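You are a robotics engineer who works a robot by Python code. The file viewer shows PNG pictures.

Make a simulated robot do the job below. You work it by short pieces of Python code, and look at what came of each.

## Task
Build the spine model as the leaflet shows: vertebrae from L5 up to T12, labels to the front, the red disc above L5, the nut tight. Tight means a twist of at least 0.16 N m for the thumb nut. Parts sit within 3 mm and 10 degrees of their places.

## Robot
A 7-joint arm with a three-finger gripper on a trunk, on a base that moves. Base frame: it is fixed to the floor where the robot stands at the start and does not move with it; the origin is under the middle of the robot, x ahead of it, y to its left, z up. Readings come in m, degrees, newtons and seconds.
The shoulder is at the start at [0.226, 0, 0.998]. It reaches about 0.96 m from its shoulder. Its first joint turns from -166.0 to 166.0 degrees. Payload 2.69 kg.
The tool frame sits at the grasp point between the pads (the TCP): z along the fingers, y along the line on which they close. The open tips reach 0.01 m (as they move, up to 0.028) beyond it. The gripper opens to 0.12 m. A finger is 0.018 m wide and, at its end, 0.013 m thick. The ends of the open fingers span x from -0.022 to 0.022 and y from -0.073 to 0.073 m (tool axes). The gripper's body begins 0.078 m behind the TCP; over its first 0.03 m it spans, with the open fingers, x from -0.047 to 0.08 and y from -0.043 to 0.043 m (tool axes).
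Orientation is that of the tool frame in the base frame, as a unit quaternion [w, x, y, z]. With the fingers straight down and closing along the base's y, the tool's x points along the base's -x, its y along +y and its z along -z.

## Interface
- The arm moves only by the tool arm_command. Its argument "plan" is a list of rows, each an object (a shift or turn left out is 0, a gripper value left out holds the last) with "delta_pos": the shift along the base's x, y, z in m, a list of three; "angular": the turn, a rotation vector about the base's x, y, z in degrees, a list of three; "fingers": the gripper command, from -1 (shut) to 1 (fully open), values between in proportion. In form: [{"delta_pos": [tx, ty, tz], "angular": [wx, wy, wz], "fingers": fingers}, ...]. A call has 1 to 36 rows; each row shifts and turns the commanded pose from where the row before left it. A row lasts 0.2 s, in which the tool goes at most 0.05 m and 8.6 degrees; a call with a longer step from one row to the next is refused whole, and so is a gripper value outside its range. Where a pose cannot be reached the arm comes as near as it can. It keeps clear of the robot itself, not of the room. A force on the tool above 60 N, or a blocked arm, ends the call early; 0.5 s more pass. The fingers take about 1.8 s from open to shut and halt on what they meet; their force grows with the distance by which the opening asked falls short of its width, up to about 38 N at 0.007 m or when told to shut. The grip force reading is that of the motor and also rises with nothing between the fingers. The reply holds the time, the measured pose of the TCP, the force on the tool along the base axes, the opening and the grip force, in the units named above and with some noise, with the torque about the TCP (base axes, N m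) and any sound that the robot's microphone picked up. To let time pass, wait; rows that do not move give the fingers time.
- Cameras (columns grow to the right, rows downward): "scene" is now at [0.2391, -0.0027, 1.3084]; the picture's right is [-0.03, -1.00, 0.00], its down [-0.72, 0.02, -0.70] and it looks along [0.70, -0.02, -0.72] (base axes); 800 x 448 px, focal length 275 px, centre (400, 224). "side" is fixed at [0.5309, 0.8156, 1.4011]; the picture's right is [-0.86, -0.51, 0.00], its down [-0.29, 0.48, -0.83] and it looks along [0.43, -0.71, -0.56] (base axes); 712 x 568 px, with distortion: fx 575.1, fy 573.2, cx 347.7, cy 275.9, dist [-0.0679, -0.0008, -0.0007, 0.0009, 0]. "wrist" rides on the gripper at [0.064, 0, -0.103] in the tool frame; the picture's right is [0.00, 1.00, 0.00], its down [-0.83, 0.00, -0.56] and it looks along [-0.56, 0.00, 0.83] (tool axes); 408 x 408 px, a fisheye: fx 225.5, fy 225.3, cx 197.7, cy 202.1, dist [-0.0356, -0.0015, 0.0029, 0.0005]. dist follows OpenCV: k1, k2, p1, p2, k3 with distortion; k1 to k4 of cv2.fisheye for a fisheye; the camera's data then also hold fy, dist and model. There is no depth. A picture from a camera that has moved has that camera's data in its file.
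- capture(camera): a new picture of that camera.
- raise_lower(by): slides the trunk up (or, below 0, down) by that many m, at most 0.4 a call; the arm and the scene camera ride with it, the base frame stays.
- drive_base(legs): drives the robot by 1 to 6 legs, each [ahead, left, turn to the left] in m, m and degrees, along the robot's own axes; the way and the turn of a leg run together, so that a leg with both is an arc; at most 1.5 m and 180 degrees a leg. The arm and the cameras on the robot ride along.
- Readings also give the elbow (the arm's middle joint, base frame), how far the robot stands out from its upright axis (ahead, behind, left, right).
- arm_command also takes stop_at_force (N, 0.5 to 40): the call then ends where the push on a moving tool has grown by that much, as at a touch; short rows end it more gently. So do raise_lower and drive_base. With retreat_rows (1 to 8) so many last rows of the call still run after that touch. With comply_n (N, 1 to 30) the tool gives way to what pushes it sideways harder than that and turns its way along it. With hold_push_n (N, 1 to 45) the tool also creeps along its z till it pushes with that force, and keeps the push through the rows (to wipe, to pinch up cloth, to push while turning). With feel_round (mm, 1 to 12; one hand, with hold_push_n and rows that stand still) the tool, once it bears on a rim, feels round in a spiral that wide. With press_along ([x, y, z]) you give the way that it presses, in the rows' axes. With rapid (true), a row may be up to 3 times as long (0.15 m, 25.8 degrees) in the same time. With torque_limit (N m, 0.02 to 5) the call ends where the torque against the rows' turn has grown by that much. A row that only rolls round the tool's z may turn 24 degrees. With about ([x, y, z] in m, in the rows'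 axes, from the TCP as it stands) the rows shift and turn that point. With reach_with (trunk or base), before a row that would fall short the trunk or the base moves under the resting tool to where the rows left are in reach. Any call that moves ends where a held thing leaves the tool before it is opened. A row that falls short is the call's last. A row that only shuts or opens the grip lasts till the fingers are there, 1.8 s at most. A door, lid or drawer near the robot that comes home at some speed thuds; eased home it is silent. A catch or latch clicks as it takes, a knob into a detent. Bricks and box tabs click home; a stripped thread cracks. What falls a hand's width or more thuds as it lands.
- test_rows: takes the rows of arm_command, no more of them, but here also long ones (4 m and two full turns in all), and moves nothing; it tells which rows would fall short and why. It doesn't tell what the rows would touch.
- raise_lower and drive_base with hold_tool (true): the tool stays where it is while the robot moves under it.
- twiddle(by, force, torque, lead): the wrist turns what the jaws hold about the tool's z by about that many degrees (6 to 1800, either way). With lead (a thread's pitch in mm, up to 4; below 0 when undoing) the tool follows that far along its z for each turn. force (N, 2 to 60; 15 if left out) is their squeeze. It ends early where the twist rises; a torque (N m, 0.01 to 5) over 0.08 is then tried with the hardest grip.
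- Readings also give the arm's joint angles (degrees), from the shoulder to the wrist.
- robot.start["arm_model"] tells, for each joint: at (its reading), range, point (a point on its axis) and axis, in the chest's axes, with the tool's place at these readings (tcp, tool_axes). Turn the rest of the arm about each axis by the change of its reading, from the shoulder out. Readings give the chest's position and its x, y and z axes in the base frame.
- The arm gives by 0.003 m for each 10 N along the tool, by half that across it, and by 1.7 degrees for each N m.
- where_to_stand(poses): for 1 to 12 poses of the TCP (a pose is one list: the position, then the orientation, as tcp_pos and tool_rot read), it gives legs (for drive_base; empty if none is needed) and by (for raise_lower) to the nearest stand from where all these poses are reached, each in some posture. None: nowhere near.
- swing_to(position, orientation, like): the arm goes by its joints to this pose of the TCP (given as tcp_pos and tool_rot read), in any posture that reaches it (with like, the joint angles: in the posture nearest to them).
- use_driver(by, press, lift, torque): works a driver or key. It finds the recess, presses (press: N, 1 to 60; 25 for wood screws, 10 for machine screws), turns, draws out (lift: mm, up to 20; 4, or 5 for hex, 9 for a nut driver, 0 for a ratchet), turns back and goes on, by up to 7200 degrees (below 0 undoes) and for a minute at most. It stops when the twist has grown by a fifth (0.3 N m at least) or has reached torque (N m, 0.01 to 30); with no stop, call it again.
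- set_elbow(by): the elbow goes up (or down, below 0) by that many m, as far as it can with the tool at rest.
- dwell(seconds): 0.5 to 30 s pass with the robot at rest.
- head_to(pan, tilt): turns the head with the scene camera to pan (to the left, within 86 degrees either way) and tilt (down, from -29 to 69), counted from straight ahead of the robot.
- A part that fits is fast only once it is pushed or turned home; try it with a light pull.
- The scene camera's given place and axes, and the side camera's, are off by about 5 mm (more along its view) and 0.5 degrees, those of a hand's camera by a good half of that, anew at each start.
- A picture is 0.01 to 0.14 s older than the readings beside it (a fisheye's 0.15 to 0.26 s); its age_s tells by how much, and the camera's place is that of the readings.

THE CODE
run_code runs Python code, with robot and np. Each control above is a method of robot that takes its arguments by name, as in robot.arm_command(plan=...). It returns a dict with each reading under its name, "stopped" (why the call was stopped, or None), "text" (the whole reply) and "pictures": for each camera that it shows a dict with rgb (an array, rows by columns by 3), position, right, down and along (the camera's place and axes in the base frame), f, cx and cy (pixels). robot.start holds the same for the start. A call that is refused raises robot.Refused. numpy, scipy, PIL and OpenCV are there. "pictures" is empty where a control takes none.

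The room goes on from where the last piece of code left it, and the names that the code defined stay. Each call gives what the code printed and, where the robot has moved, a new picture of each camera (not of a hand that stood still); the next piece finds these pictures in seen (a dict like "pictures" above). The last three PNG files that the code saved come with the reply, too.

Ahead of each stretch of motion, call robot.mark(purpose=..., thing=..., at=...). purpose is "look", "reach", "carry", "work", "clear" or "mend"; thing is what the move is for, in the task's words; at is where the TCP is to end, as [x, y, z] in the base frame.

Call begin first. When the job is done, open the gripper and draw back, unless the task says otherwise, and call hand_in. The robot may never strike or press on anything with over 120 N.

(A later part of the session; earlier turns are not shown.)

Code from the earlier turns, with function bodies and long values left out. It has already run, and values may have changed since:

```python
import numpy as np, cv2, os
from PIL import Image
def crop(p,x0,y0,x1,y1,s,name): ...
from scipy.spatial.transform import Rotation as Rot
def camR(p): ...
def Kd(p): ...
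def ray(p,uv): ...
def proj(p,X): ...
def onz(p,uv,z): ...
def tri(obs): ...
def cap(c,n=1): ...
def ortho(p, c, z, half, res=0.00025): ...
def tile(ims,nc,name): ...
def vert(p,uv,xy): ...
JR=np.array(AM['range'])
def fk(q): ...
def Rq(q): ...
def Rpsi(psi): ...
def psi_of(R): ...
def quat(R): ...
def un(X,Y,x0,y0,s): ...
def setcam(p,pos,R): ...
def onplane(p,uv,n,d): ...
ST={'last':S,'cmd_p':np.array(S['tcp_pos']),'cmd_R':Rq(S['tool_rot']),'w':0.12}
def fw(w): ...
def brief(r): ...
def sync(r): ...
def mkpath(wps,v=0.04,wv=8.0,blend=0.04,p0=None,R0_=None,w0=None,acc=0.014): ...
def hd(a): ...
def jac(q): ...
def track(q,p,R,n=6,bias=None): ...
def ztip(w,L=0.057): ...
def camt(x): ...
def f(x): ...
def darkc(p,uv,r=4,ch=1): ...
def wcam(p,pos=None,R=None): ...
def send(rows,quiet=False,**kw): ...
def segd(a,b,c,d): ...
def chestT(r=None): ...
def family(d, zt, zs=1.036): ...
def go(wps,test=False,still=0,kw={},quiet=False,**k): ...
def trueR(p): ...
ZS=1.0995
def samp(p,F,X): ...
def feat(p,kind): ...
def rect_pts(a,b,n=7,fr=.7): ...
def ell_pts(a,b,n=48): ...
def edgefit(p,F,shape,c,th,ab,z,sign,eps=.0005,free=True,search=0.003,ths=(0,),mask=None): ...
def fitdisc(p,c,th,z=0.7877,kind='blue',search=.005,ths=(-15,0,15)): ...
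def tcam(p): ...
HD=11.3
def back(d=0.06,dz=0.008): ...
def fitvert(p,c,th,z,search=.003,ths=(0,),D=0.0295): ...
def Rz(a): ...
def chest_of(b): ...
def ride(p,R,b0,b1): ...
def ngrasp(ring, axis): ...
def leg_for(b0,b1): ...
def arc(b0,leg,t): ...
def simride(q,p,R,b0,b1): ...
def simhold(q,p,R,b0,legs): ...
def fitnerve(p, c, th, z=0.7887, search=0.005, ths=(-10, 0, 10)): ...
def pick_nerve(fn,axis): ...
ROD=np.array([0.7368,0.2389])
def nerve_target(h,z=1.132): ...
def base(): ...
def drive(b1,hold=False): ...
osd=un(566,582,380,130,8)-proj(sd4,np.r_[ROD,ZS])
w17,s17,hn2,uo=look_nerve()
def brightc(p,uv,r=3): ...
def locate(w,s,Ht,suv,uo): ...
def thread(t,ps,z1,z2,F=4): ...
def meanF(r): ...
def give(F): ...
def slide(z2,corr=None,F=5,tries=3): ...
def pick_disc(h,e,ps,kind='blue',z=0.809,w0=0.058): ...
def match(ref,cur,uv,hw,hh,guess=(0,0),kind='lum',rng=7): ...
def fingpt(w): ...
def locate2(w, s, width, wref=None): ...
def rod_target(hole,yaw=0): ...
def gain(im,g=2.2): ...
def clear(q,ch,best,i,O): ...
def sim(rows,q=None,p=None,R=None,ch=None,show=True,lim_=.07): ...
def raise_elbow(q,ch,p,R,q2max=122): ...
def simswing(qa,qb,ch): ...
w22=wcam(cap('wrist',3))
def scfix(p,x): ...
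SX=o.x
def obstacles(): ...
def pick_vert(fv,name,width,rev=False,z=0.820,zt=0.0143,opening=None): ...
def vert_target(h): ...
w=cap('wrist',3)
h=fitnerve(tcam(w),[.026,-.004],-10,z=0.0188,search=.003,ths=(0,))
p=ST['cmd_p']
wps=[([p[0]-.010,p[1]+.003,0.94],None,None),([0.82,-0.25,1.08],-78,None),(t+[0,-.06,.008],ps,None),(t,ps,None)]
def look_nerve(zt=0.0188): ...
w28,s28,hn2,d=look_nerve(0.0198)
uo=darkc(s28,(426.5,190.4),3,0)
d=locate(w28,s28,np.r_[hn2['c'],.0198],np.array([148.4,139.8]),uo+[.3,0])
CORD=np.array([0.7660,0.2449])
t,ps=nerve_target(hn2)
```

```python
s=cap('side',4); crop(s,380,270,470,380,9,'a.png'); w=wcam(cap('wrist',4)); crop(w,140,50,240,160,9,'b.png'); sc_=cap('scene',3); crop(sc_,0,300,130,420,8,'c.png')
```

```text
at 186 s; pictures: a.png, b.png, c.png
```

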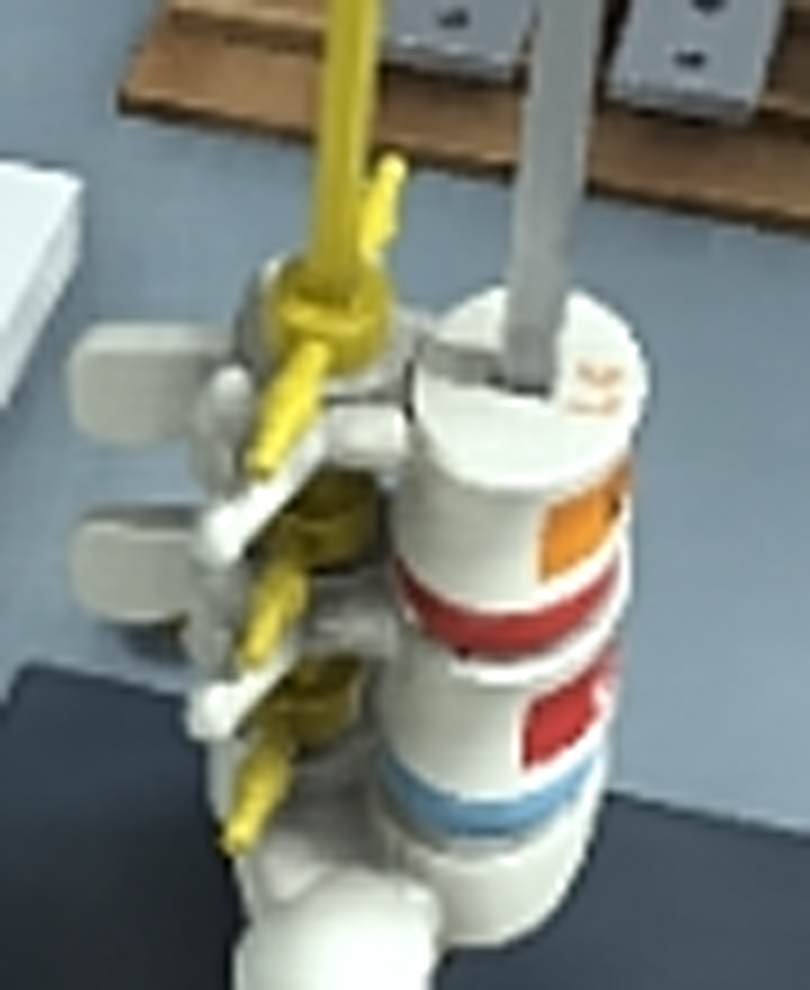

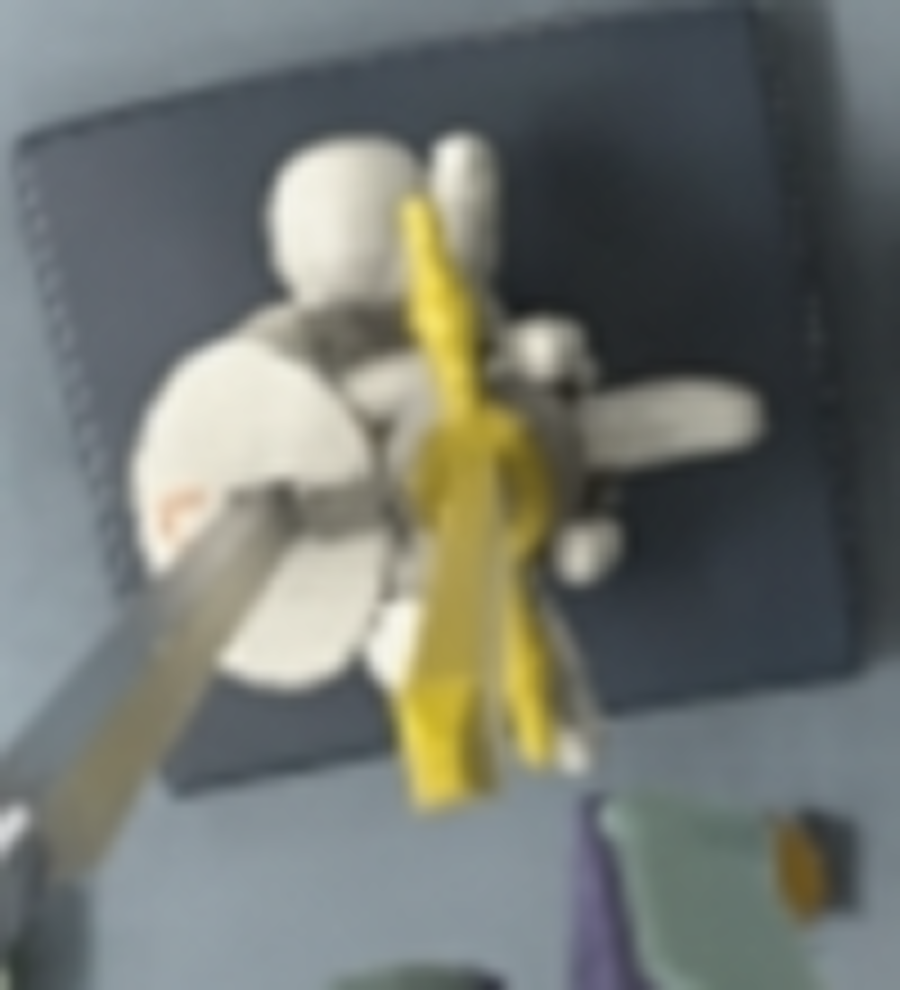

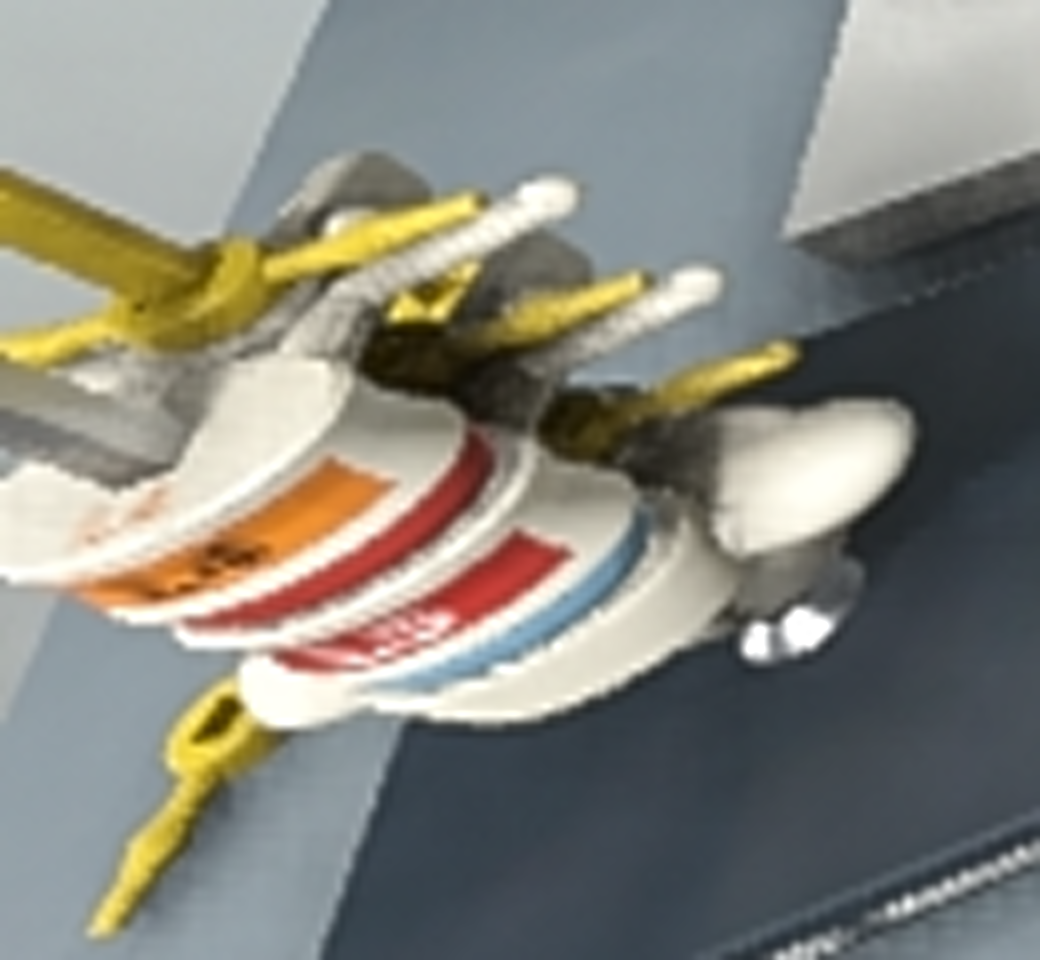

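```python
ST['cmd_p']=ST['cmd_p']+[0.0005,0.0005,0.001]
t=np.array([0.721,-0.484,0.875]); ps=-36; p=ST['cmd_p']
wps=[(p+[.003,-.07,.003],-88,0.012),([0.81,-0.18,1.04],-60,0.04),(t+[0.01,.04,.08],ps,0.06),(t,ps,0.06)]
sim(mkpath(wps+[(t-[0,0,.066],ps,None)],blend=.08,v=.045))
robot.mark(purpose='reach',thing='blue disc',at=[0.721,-0.484,0.809])
r=go(wps,blend=.08,v=.045,still=1)
w29=wcam(cap('wrist',4))
h,e=fitdisc(w29,t,54,z=0.7887,search=.006); print(h,e)
Image.fromarray(ortho(w29,h['c'],0.7887,0.035,0.0001)).save('a.png')
```

```text
sim: q [  96.   72.  -80.  129.  -98.  109. -123.] elbow [ 0.3887 -0.5727  0.9324] lim 0 {'palm-rod': (0.056, 0), 'palm-leaf': (0.063, 20), 'fing-rod': (-0.011, 0), 'fing-leaf': (0.025, 20)}
t 190.4 tcp [0.7216, -0.4836, 0.8809] psi -35.75 tilt [-0.44  0.5 ] F [-0.3, -0.3, -0.6] M [0.01, 0.0, 0.01] w 0.0599 gf 0.1 stopped None
   q [97.0, 94.0, -78.9, 127.5, -79.4, 96.4, -122.4] elbow [0.3758, -0.5854, 1.0724] base [0.2281, -0.1953, -10.0] chestz 1.039
    ["joints allow a turn about the tool's z of: [180.0, -50.0]"]
   cmd [ 0.721 -0.484  0.875] -36.00 read-cmd [0.6 0.4 5.9]
{'c': array([ 0.7193, -0.4838]), 'th': np.float64(54.11996736292618), 'ab': array([0.0042, 0.0042]), 'score': np.float64(4.0848589875626855)} {'c': array([ 0.7193, -0.4835]), 'th': np.float64(54.23514741718775), 'ab': array([0.022 , 0.0161]), 'score': np.float64(2.769514526764032)}
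at 190 s; pictures: scene, wrist, side, a.png
```

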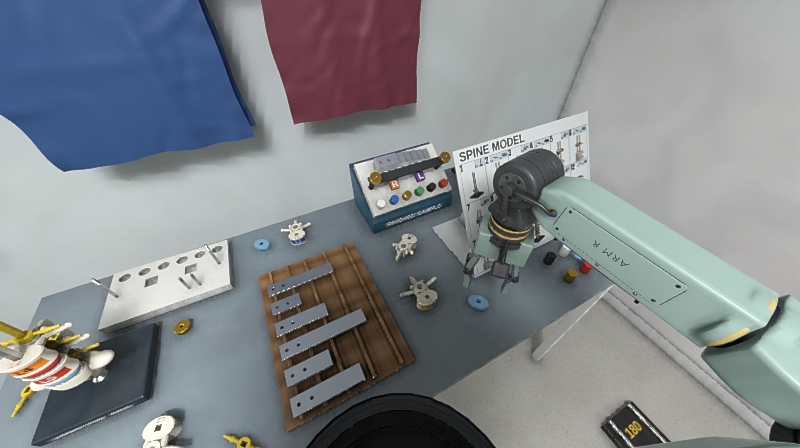

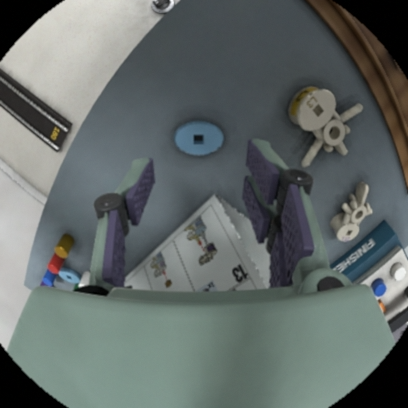

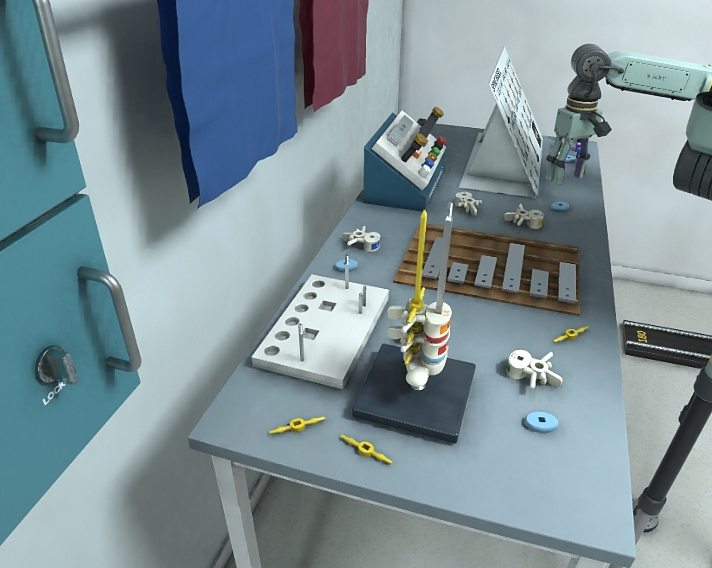

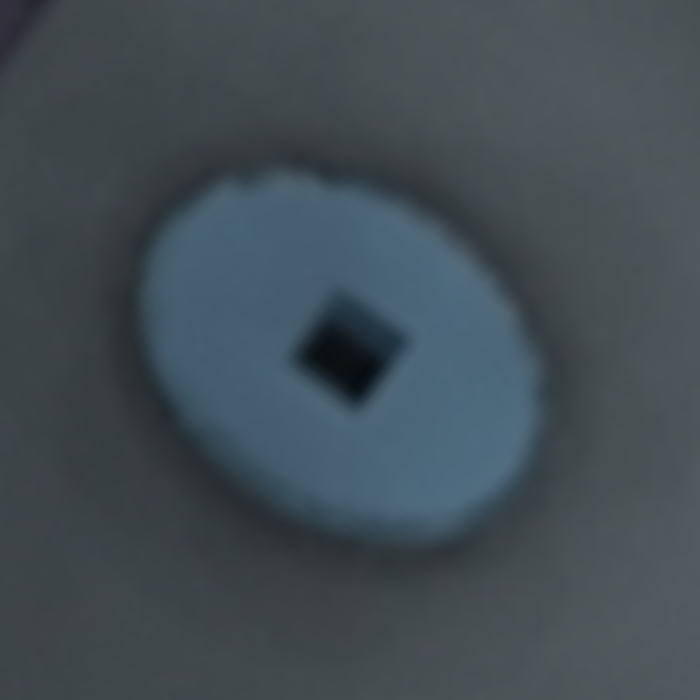

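```python
def retilt(k=0.75):
    z=Rq(ST['last']['tool_rot'])[:,2]; zc=ST['cmd_R'][:,2]
    ST['cmd_R']=Rot.from_rotvec(k*np.cross(zc,z)).as_matrix()@ST['cmd_R']
print(Rot.from_matrix(trueR(w29)@w29['tR'].T).as_rotvec(degrees=True),Rot.from_matrix(Rq(r['tool_rot'])@w29['tR'].T).as_rotvec(degrees=True), w29['given'][0]-w29['position'])
ST['cmd_p'][2]+=0.0047; retilt()
w29=wcam(w29); h,e=fitdisc(w29,t,54,z=0.7887,search=.006); print(h,e)
hd3=pick_disc(h,e,54.2-90,'blue',z=0.8087)
```

```text
[0.5524 0.2626 0.296 ] [0.5039 0.4386 0.2532] [ 0.     -0.0011  0.0043]
{'c': array([ 0.72  , -0.4841]), 'th': np.float64(54.103907472178406), 'ab': array([0.0043, 0.0043]), 'score': np.float64(4.029157609065157)} {'c': array([ 0.72  , -0.4837]), 'th': np.float64(54.162484369033194), 'ab': array([0.0225, 0.0164]), 'score': np.float64(2.7321579881187463)}
t 193.1 tcp [0.7211, -0.483, 0.8093] psi -35.89 tilt [0.04 0.11] F [0.7, 0.6, 0.3] M [-0.03, -0.03, -0.01] w 0.0461 gf 18.5 stopped None
   q [97.7, 89.5, -88.7, 129.7, -89.6, 91.2, -121.9] elbow [0.3754, -0.5882, 1.0394] base [0.2281, -0.1953, -10.0] chestz 1.039
    ['mean force: [0.12, -0.23, -0.3]', "joints allow a turn about the tool's z of: [290.0, -50.0]"]
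   cmd [ 0.72   -0.4841  0.8087] -35.80 read-cmd [1.1 1.1 0.6]
{'c': array([0.0005, 0.0002]), 'th': np.float64(90.36301868371602), 'ab': array([0.0042, 0.0045]), 'score': np.float64(4.030105895990423)}
at 193 s; pictures: scene, wrist, side, a.png
```

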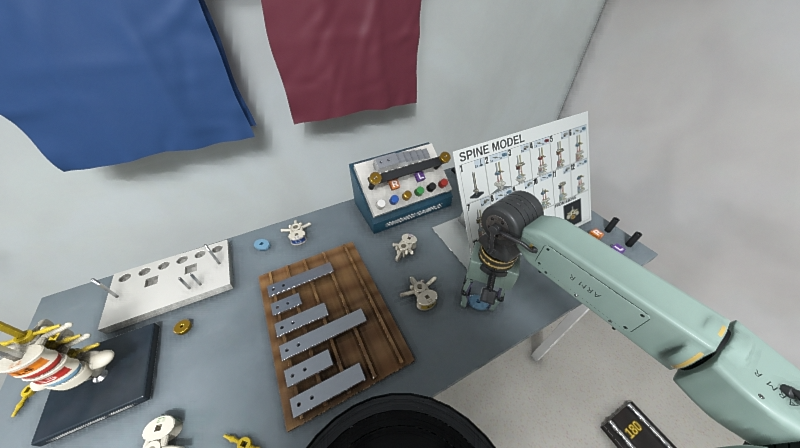

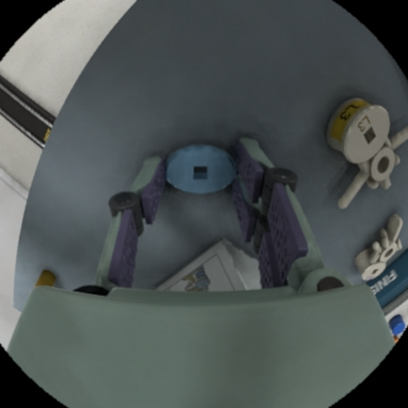

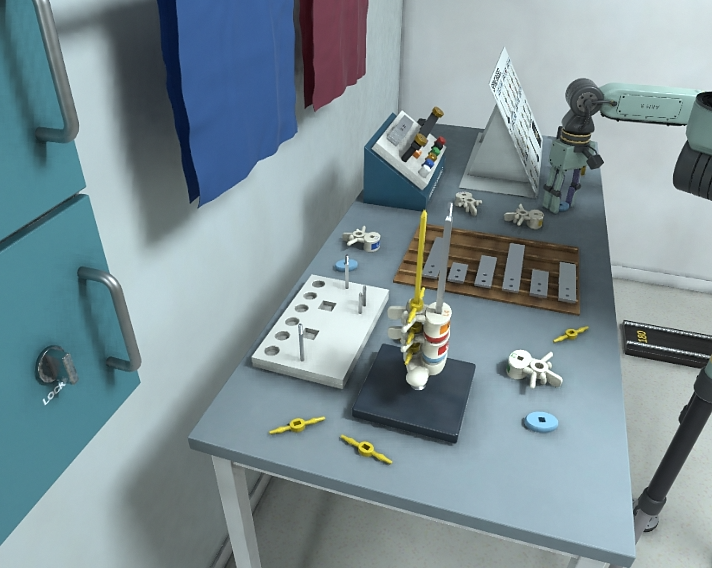

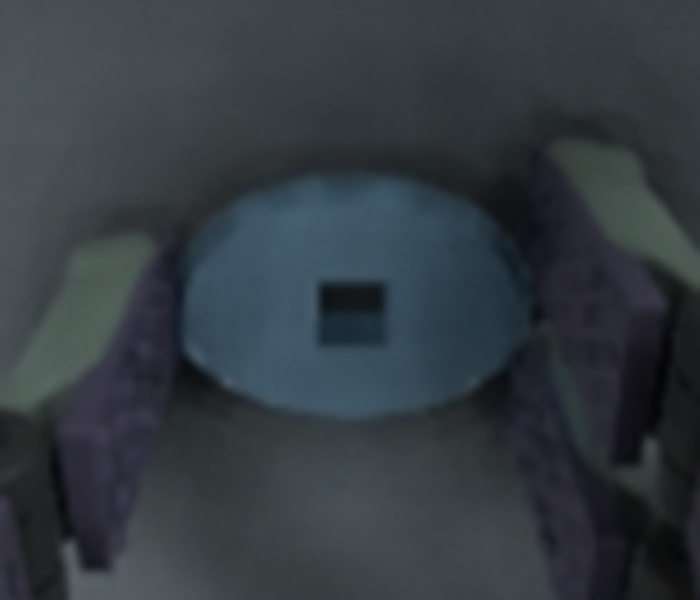

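```python
DH=np.array([0.7169,0.2353,1.1412]); p=ST['cmd_p']
wps=[([p[0],p[1]+.003,0.90],None,None),([0.81,-0.20,1.06],-15,None),([0.735,0.14,DH[2]+.002],HD,None),(DH,HD,None)]
robot.mark(purpose='carry',thing='blue disc',at=[float(ROD[0]),float(ROD[1]),1.029])
r=go(wps,blend=.08,v=.045,still=1)
def look_disc():
    w=wcam(cap('wrist',4)); s=cap('side',4); d=locate2(w,s,ST['last']['width'])
    crop(w,150,120,250,230,7,'a.png'); crop(s,400,150,520,260,6,'b.png'); return w,s,d
w30,s30,d=look_disc()
```

```text
t 197.9 tcp [0.7179, 0.2355, 1.1428] psi 11.25 tilt [-0.11 -0.01] F [-0.1, -0.7, -0.2] M [0.01, -0.03, -0.01] w 0.0461 gf 18.5 stopped None
   q [-30.1, 121.4, -77.9, 67.2, -63.8, 111.4, -95.3] elbow [0.7204, -0.0951, 1.2342] base [0.2281, -0.1953, -10.0] chestz 1.0373
    ["joints allow a turn about the tool's z of: [260.0, -70.0]"]
   cmd [0.7169 0.2353 1.1412] 11.30 read-cmd [1.  0.2 1.6]
wrist [ 1.3257 -1.4643] 1.0 side [-0.7357 -1.591 ] 0.96 offset mm [ 1.196  -0.9709  1.0509] res [ 0.0196 -0.1313  0.1161  0.113 ]
at 198 s; pictures: scene, wrist, side, a.png, b.png
```

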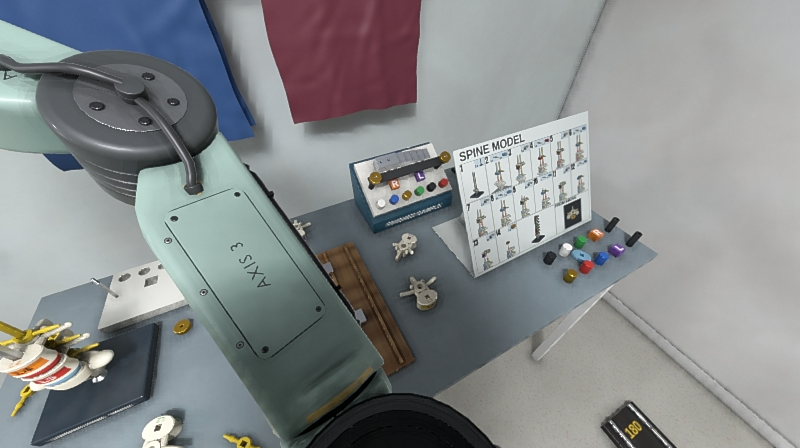

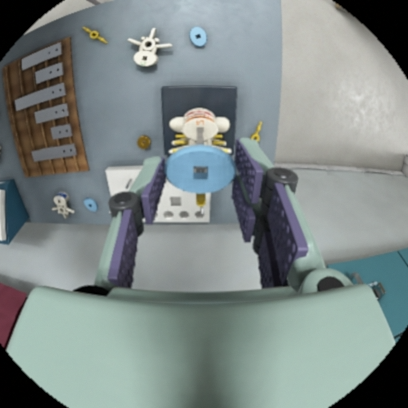

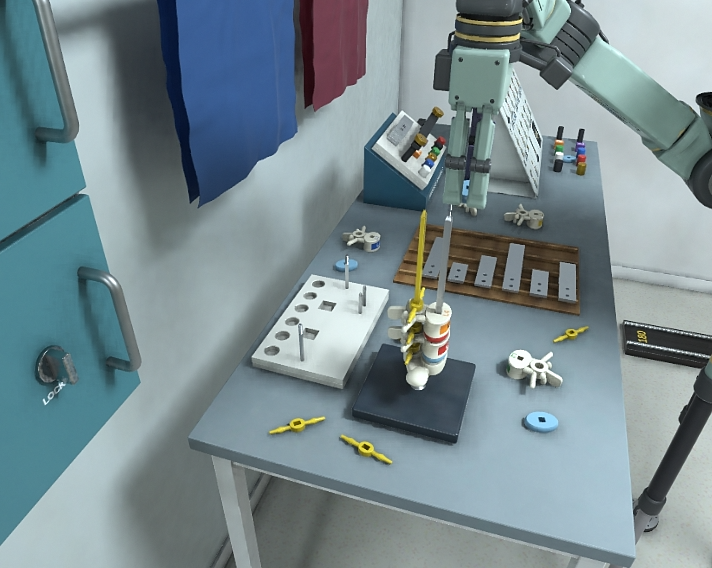

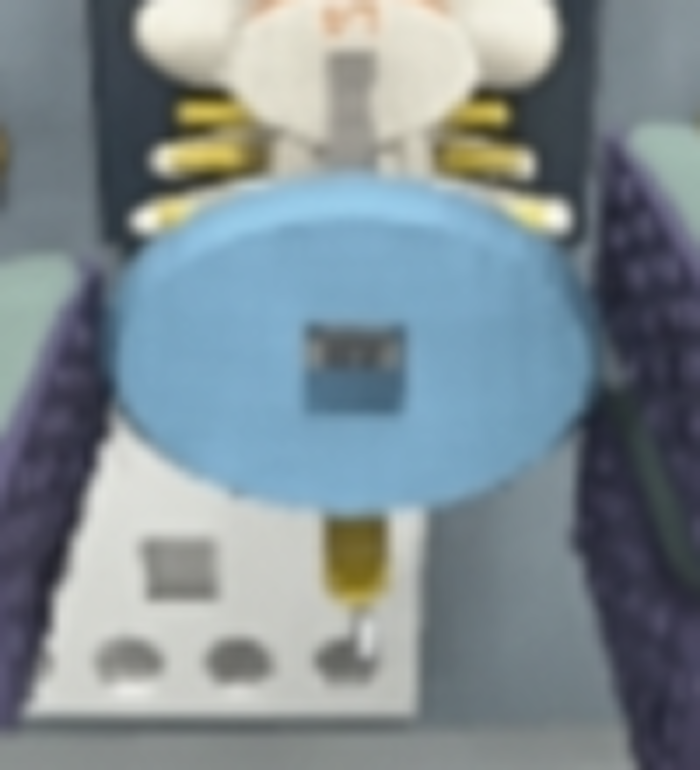

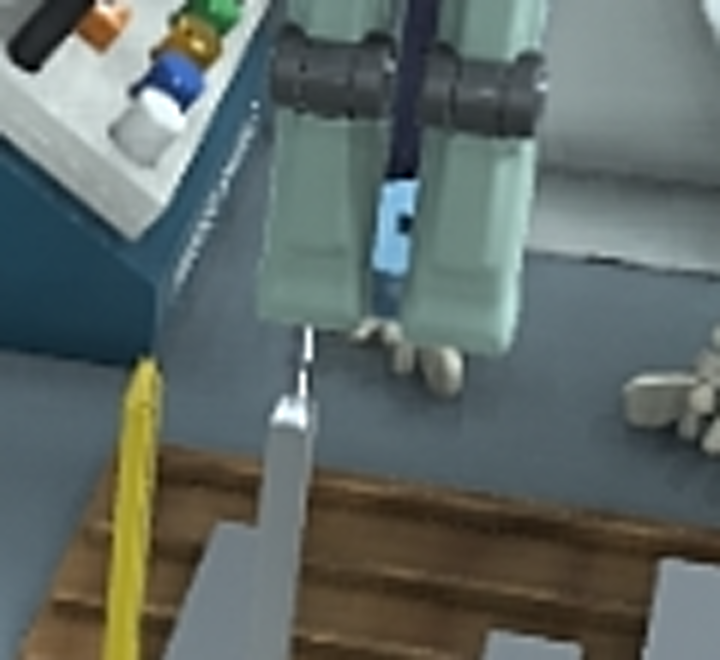

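```python
ST['cmd_p']=ST['cmd_p']+d
t,ps=rod_target([0.0004,0.0002],0.3); zb=0.0297; zA=ZS+zb
r=thread(t,ps,zA+.006,1.029,F=4.5)
if not r['stopped']:
    robot.mark(purpose='clear',thing='blue disc',at=[0.66,0.22,1.045])
    r=send([{'fingers':fw(0.058)},{'delta_pos':[0,0,0]},{'delta_pos':[0,0,0]}])
s=cap('side',3); crop(s,385,260,475,390,6,'a.png')
for p_ in (w22,w29): print(fitvert(p_,[.752,-.379],15,0.8057,search=.008,ths=(-10,0,10)))
```

```text
t 203.7 tcp [0.737, 0.24, 1.0277] psi 11.82 tilt [0. 0.] F [0.8, 0.4, -0.4] M [0.04, 0.0, -0.01] w 0.0461 gf 18.3 stopped None
   q [-25.1, 112.4, -81.8, 79.8, -69.0, 101.3, -92.9] elbow [0.7587, -0.1106, 1.1804] base [0.2281, -0.1953, -10.0] chestz 1.0372
    ['mean force: [0.16, -0.09, -0.2]', "joints allow a turn about the tool's z of: [270.0, -80.0]"]
   cmd [0.7372 0.2388 1.029 ] 11.60 read-cmd [-0.2  1.2 -1.3]
t 204.9 tcp [0.737, 0.24, 1.0278] psi 11.82 tilt [0. 0.] F [0.3, -0.2, 0.0] M [0.02, 0.0, -0.03] w 0.0582 gf 0.0 stopped None
   q [-25.1, 112.4, -81.8, 79.8, -69.0, 101.3, -92.9] elbow [0.7587, -0.1106, 1.1804] base [0.2281, -0.1953, -10.0] chestz 1.0372
    ['mean force: [-0.17, 0.07, -0.11]', "joints allow a turn about the tool's z of: [270.0, -80.0]"]
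   cmd [0.7372 0.2388 1.029 ] 11.60 read-cmd [-0.2  1.2 -1.2]
{'c': array([ 0.752 , -0.3735]), 'o': array([ 0.781 , -0.3659]), 'th': np.float64(14.584895493287423), 'ths': np.float64(19.72595379315708), 'D': np.float64(0.029994706460415584), 'ab': array([0.0038, 0.0042]), 'r': array([0.006 , 0.0063]), 'sc': (np.float64(4.313497540237915), np.float64(4.333332901123547))}
{'c': array([ 0.7498, -0.3764]), 'o': array([ 0.7781, -0.3691]), 'th': np.float64(14.50295524203892), 'ths': np.float64(14.556605510941651), 'D': np.float64(0.029239231085422143), 'ab': array([0.0043, 0.0042]), 'r': array([0.0065, 0.0064]), 'sc': (np.float64(3.7533517082711905), np.float64(3.6428154305150806))}
at 205 s; pictures: scene, wrist, side, a.png
```

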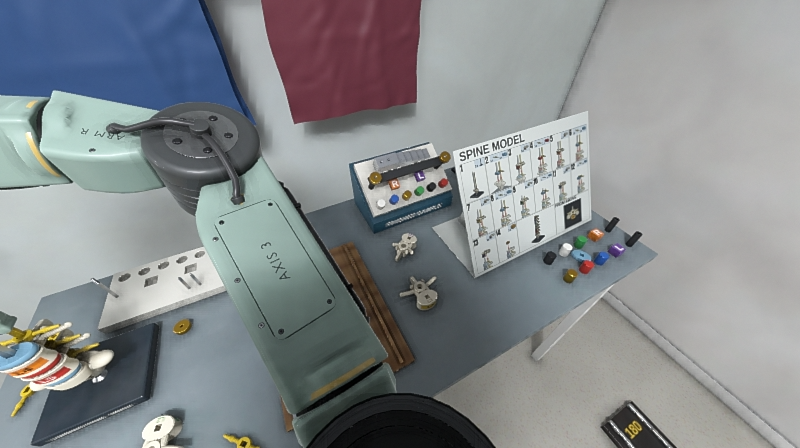

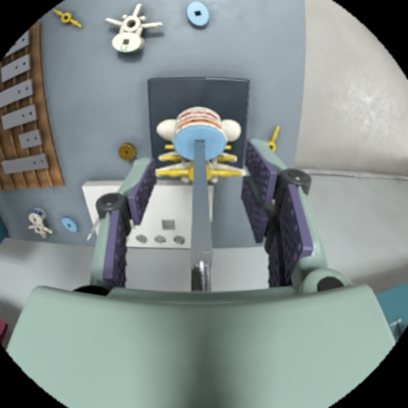

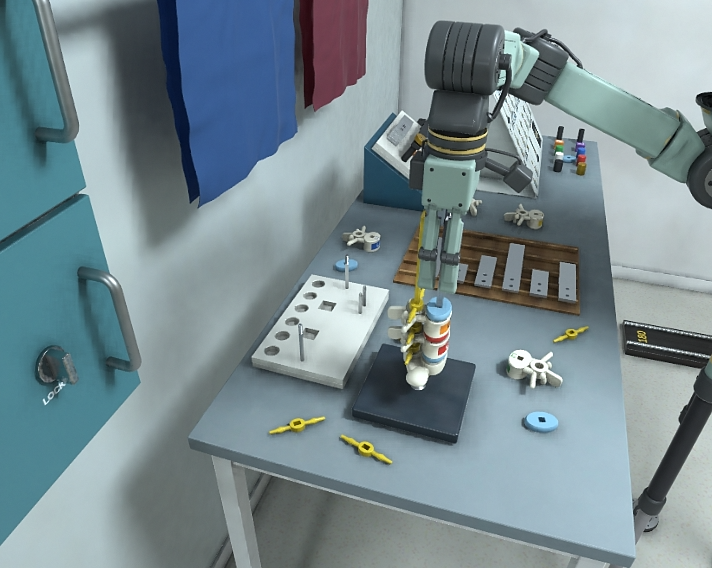

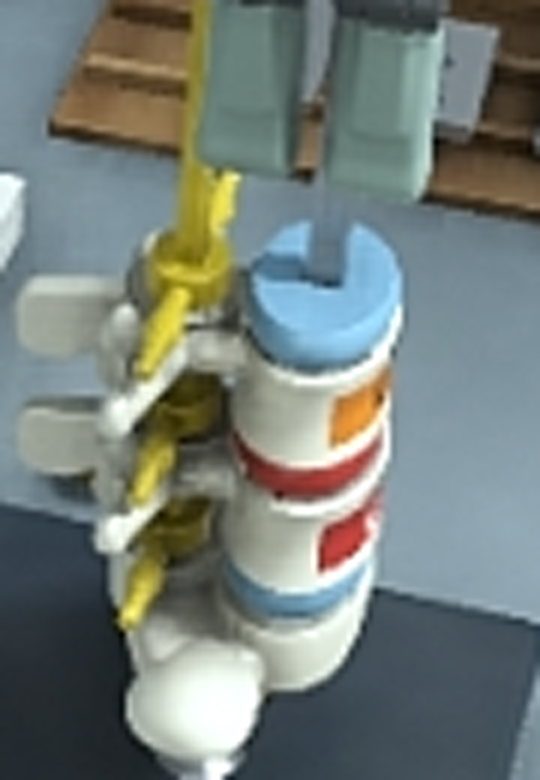

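```python
from PIL import Image
sc=cap('scene',3); sd=cap('side',3)
Image.fromarray(np.uint8(np.clip(sc['rgb'],0,255))).resize((1600,896),Image.BICUBIC).save('a.png')
Image.fromarray(np.uint8(np.clip(sd['rgb'],0,255))).resize((1424,1136),Image.BICUBIC).save('b.png')
```

```text
at 205 s; pictures: a.png, b.png
```

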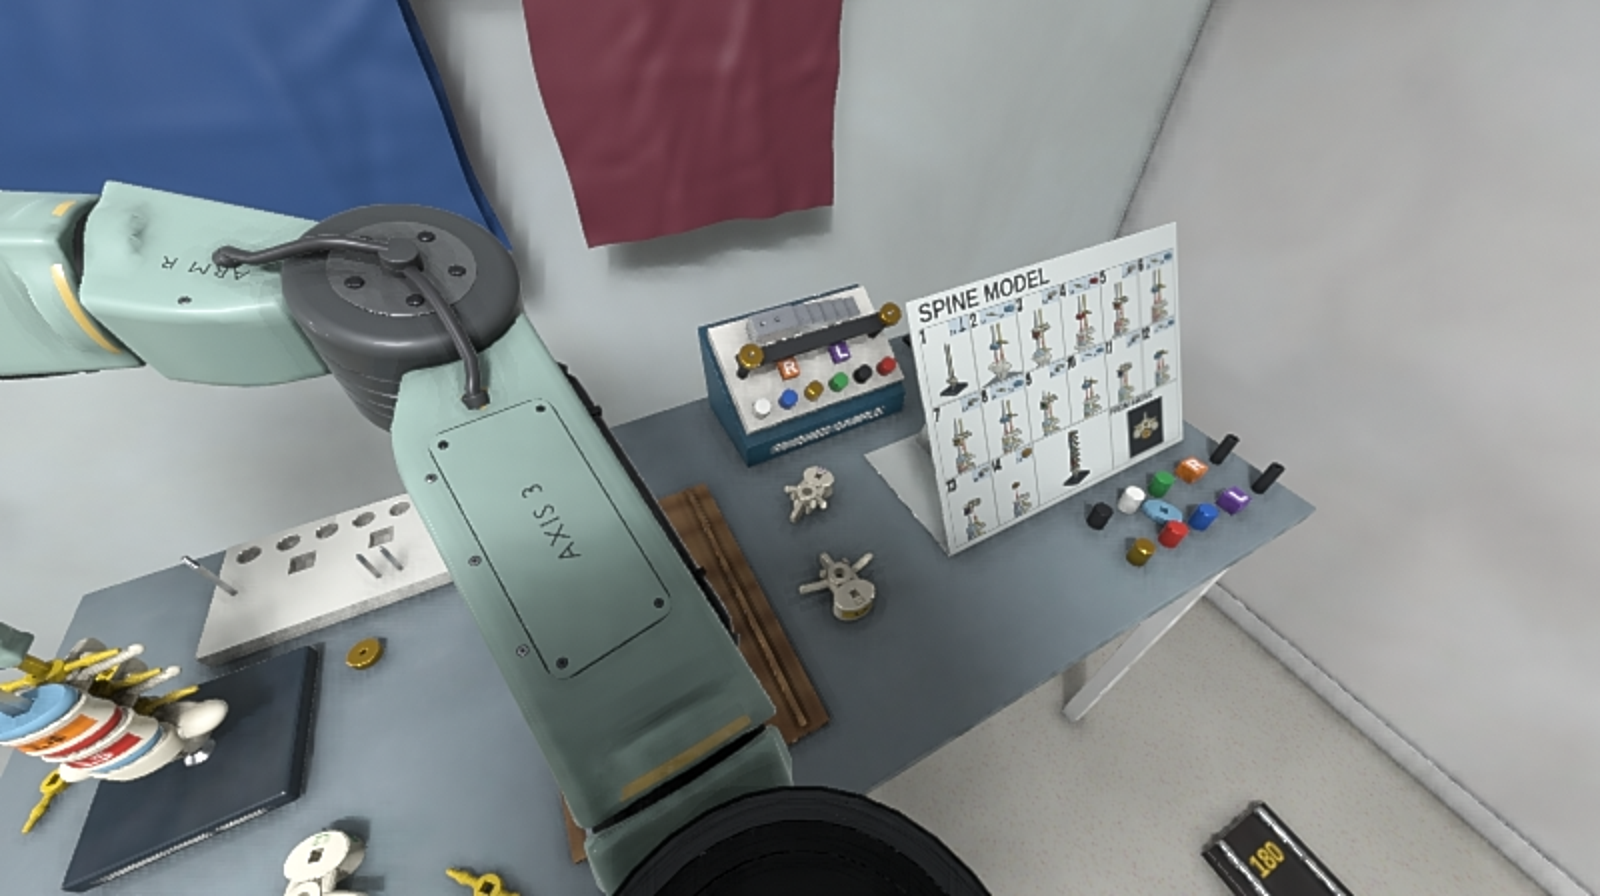

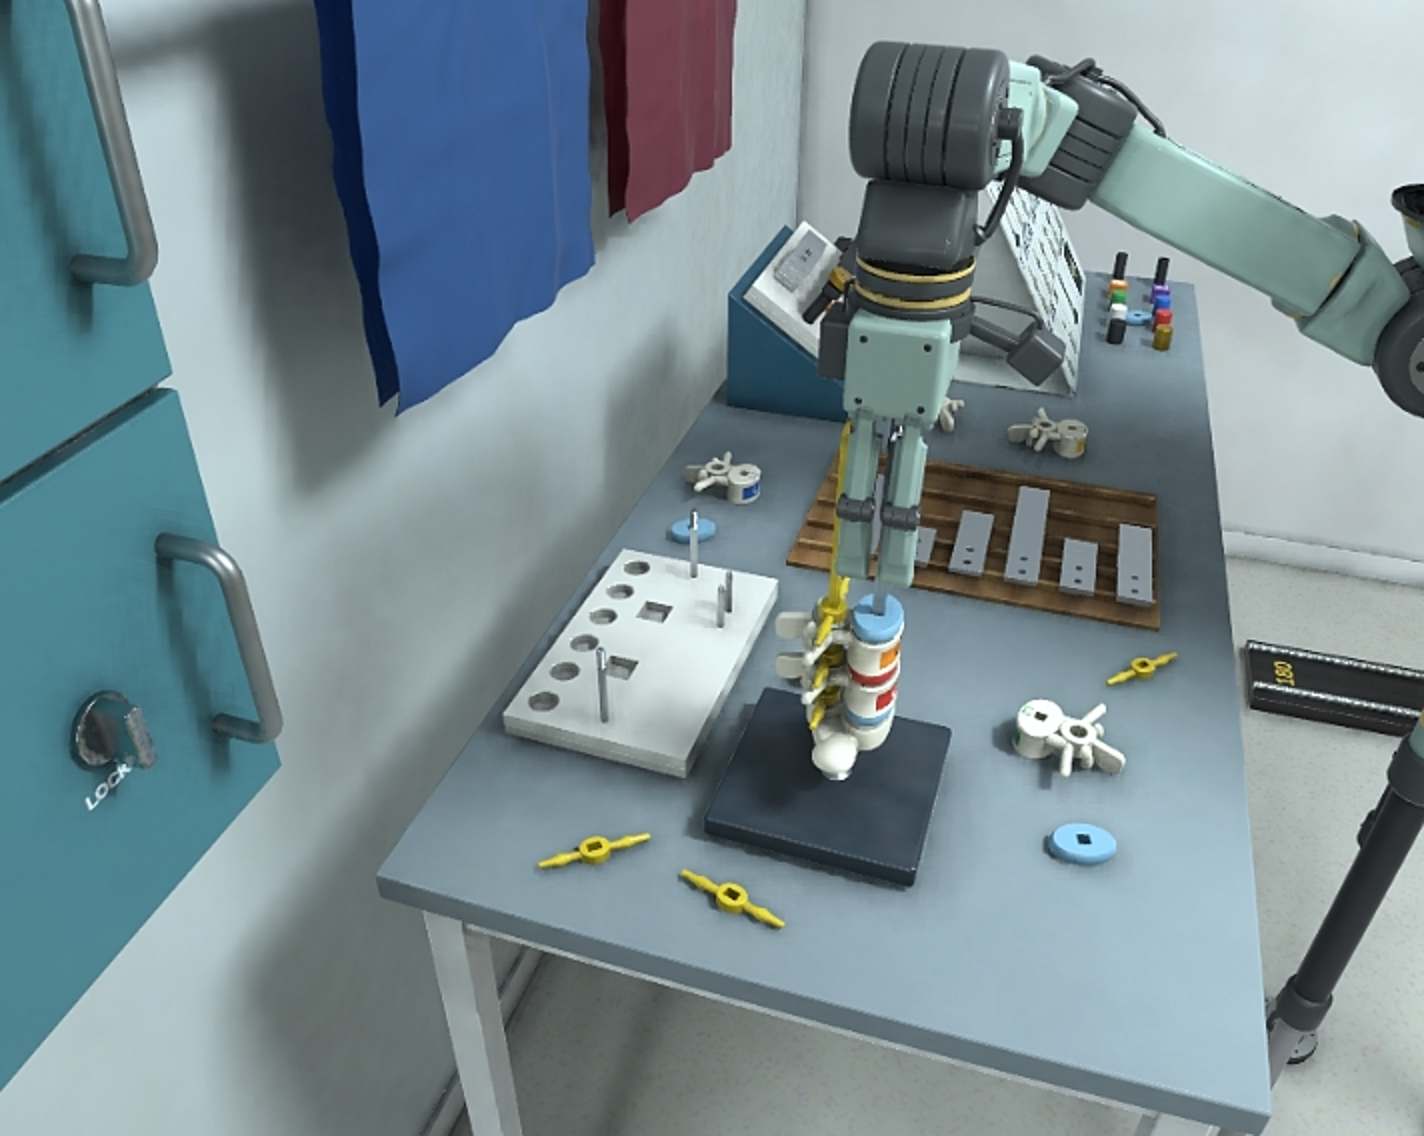

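```python
S=scfix(sc,SX)
tile([cv2.resize(ortho(S,[0.765,-0.375],0.8057,.07),(700,700)),cv2.resize(ortho(S,[0.92,-0.37],0.8057,.07),(700,700))],2,'a.png')
try:
    print(fitvert(S,[0.751,-0.375],14.5,0.8057))
except Exception as e: print(e)
print(ST['last']['joint angles'])
wps=[(back(.075,.012),None,0.058),([0.70,0.10,1.04],None,None),([0.79,-0.2,1.0],14.5,0.062),([0.751,-0.375,0.93],14.5,0.062),([0.751,-0.375,0.88],14.5,0.062)]
go(wps,test=True,still=1,v=.045,blend=.06)
```

```text
{'c': array([ 0.7511, -0.3759]), 'o': array([ 0.7805, -0.3675]), 'th': np.float64(15.915210667265814), 'ths': np.float64(15.902351576537813), 'D': np.float64(0.03051734536785294), 'ab': array([0.0044, 0.0044]), 'r': array([0.0068, 0.0052]), 'sc': (np.float64(3.3946737523204082), np.float64(3.0886637799316787))}
[-25.1, 112.4, -81.8, 79.8, -69.0, 101.3, -92.9]
20 every row is in reach
sim: q [  78.   77.  -70.  135.  -85.  113. -149.] elbow [ 0.4952 -0.5849  0.9693] lim 0 {'wrist-rod': (0.01, 0), 'palm-rod': (-0.023, 0), 'fing-rod': (-0.04, 0), 'cam-rod': (0.046, 0)}
at 205 s; pictures: scene, wrist, side, a.png
```

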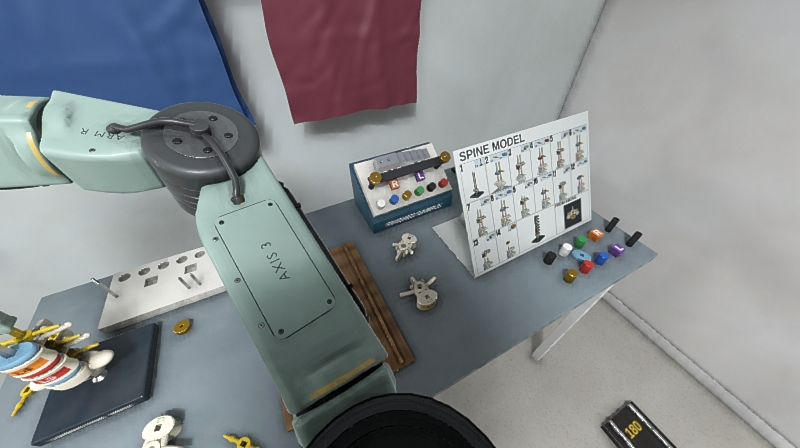

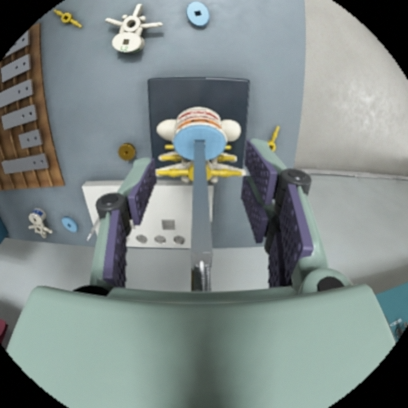

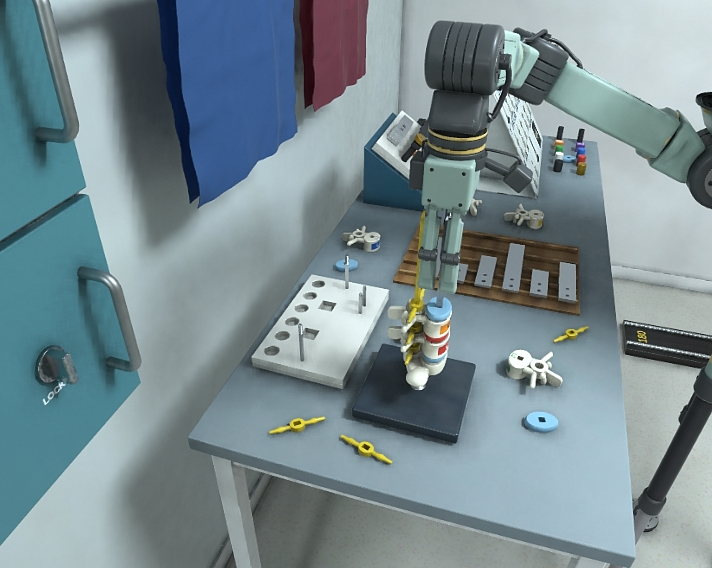

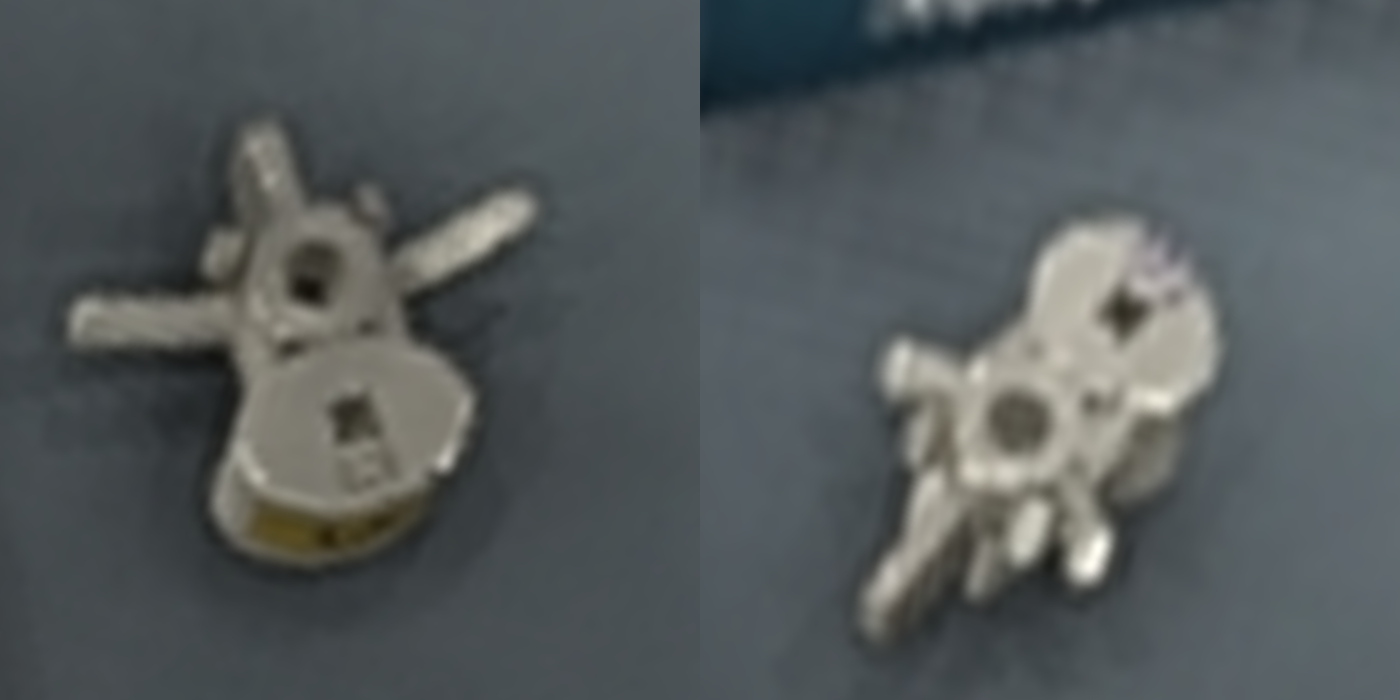

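```python
print(JR.T)
def trace(rows):
    q=np.array(ST['last']['joint angles'],float);p=ST['cmd_p'].copy();R=ST['cmd_R'].copy()
    for i,w in enumerate(rows):
        q,p,R=sim([w],q,p,R,show=False)
        if i%2==1 or i==len(rows)-1:
            c,Rc=chestT(); print(i,np.round(p,3),np.round(q),np.round(fk(q)[2][3]@Rc.T+c,3))
wps=[(back(.075,.012),None,0.058),([0.72,0.09,1.04],None,None),([0.82,-0.17,1.0],15,0.062),([0.76,-0.37,0.925],15,0.062),([0.751,-0.376,0.88],15,0.062)]
rows=mkpath(wps,v=.045,blend=.06); trace(rows); print(robot.test_rows(plan=rows)['text'])
```

```text
[[-164.  -66. -147.    2. -164. -115. -172.]
 [ 164.  124.  147.  147.  164.  115.  172.]]
1 [0.697 0.231 1.036] [-24. 114. -80.  86. -66. 101. -87.] [ 0.757 -0.117  1.189]
3 [0.692 0.157 1.041] [-12. 114. -74. 100. -63. 101. -83.] [ 0.772 -0.186  1.194]
5 [0.725 0.076 1.037] [  2. 111. -68. 109. -62. 102. -88.] [ 0.78 -0.27  1.18]
7 [ 0.757 -0.006  1.025] [ 16. 106. -64. 116. -63. 105. -95.] [ 0.771 -0.351  1.154]
9 [ 0.788 -0.087  1.013] [  28.  101.  -62.  119.  -66.  108. -106.] [ 0.745 -0.423  1.121]
11 [ 0.811 -0.171  0.997] [  40.   95.  -61.  121.  -69.  112. -118.] [ 0.705 -0.484  1.086]
13 [ 0.795 -0.252  0.969] [  53.   88.  -60.  127.  -72.  115. -127.] [ 0.643 -0.538  1.044]
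15 [ 0.771 -0.332  0.939] [  68.   84.  -62.  131.  -76.  115. -140.] [ 0.559 -0.577  1.014]
17 [ 0.754 -0.374  0.893] [  77.   78.  -67.  134.  -83.  114. -149.] [ 0.503 -0.585  0.976]
18 [ 0.751 -0.376  0.88 ] [  78.   77.  -69.  135.  -85.  114. -150.] [ 0.495 -0.584  0.967]
every row is in reach
at 205 s; pictures: scene, wrist, side
```

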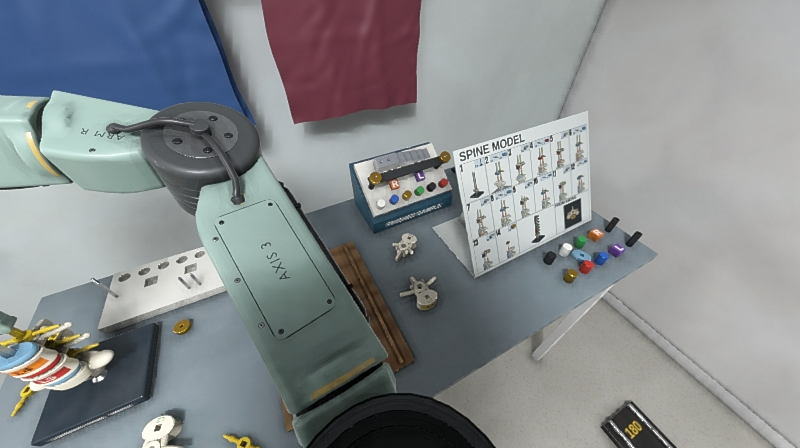

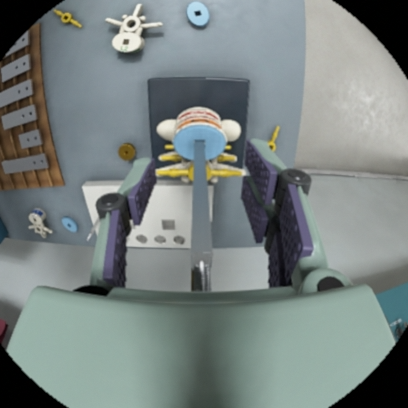

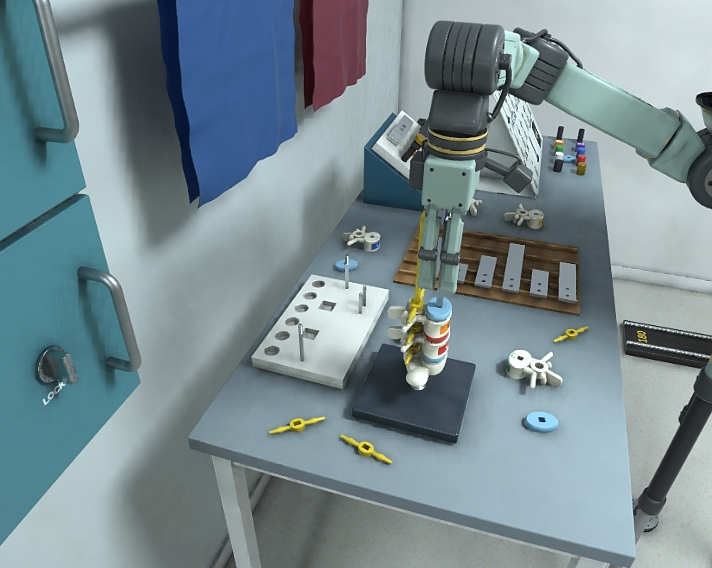

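```python
robot.mark(purpose='reach',thing='vertebra L3',at=[0.751,-0.376,0.82])
wps=[(back(.075,.012),None,0.058),([0.72,0.09,1.04],None,None),([0.82,-0.17,1.0],15,0.062),([0.76,-0.37,0.925],15,0.062),([0.751,-0.376,0.88],15,0.062)]
r=go(wps,still=1,v=.042,blend=.05)
w=wcam(cap('wrist',4))
fv=fitvert(w,[0.751,-0.376],15,0.8057,search=.005); print(fv)
im=ortho(w,fv['c']+0.015*hd(fv['th'])[:2],0.8057,.06,res=.00015); Image.fromarray(im).save('a.png')
```

```text
t 209.5 tcp [0.7504, -0.3757, 0.8777] psi 15.29 tilt [ 0.13 -0.1 ] F [-0.5, 0.1, 0.6] M [-0.01, -0.01, -0.01] w 0.0612 gf 0.1 stopped None
   q [83.1, 94.2, -77.8, 134.8, -78.7, 95.6, -152.4] elbow [0.4626, -0.5935, 1.0719] base [0.2281, -0.1953, -10.0] chestz 1.0391
    ["joints allow a turn about the tool's z of: [170.0, -20.0]"]
   cmd [ 0.751 -0.376  0.88 ] 15.00 read-cmd [-0.6  0.3 -2.3]
{'c': array([ 0.7514, -0.373 ]), 'o': array([ 0.7803, -0.3655]), 'th': np.float64(14.615118195039866), 'ths': np.float64(14.588644854423558), 'D': np.float64(0.02981291042138909), 'ab': array([0.0045, 0.0043]), 'r': array([0.0067, 0.0066]), 'sc': (np.float64(3.624178665242689), np.float64(3.642216631393848))}
at 209 s; pictures: scene, wrist, side, a.png
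```

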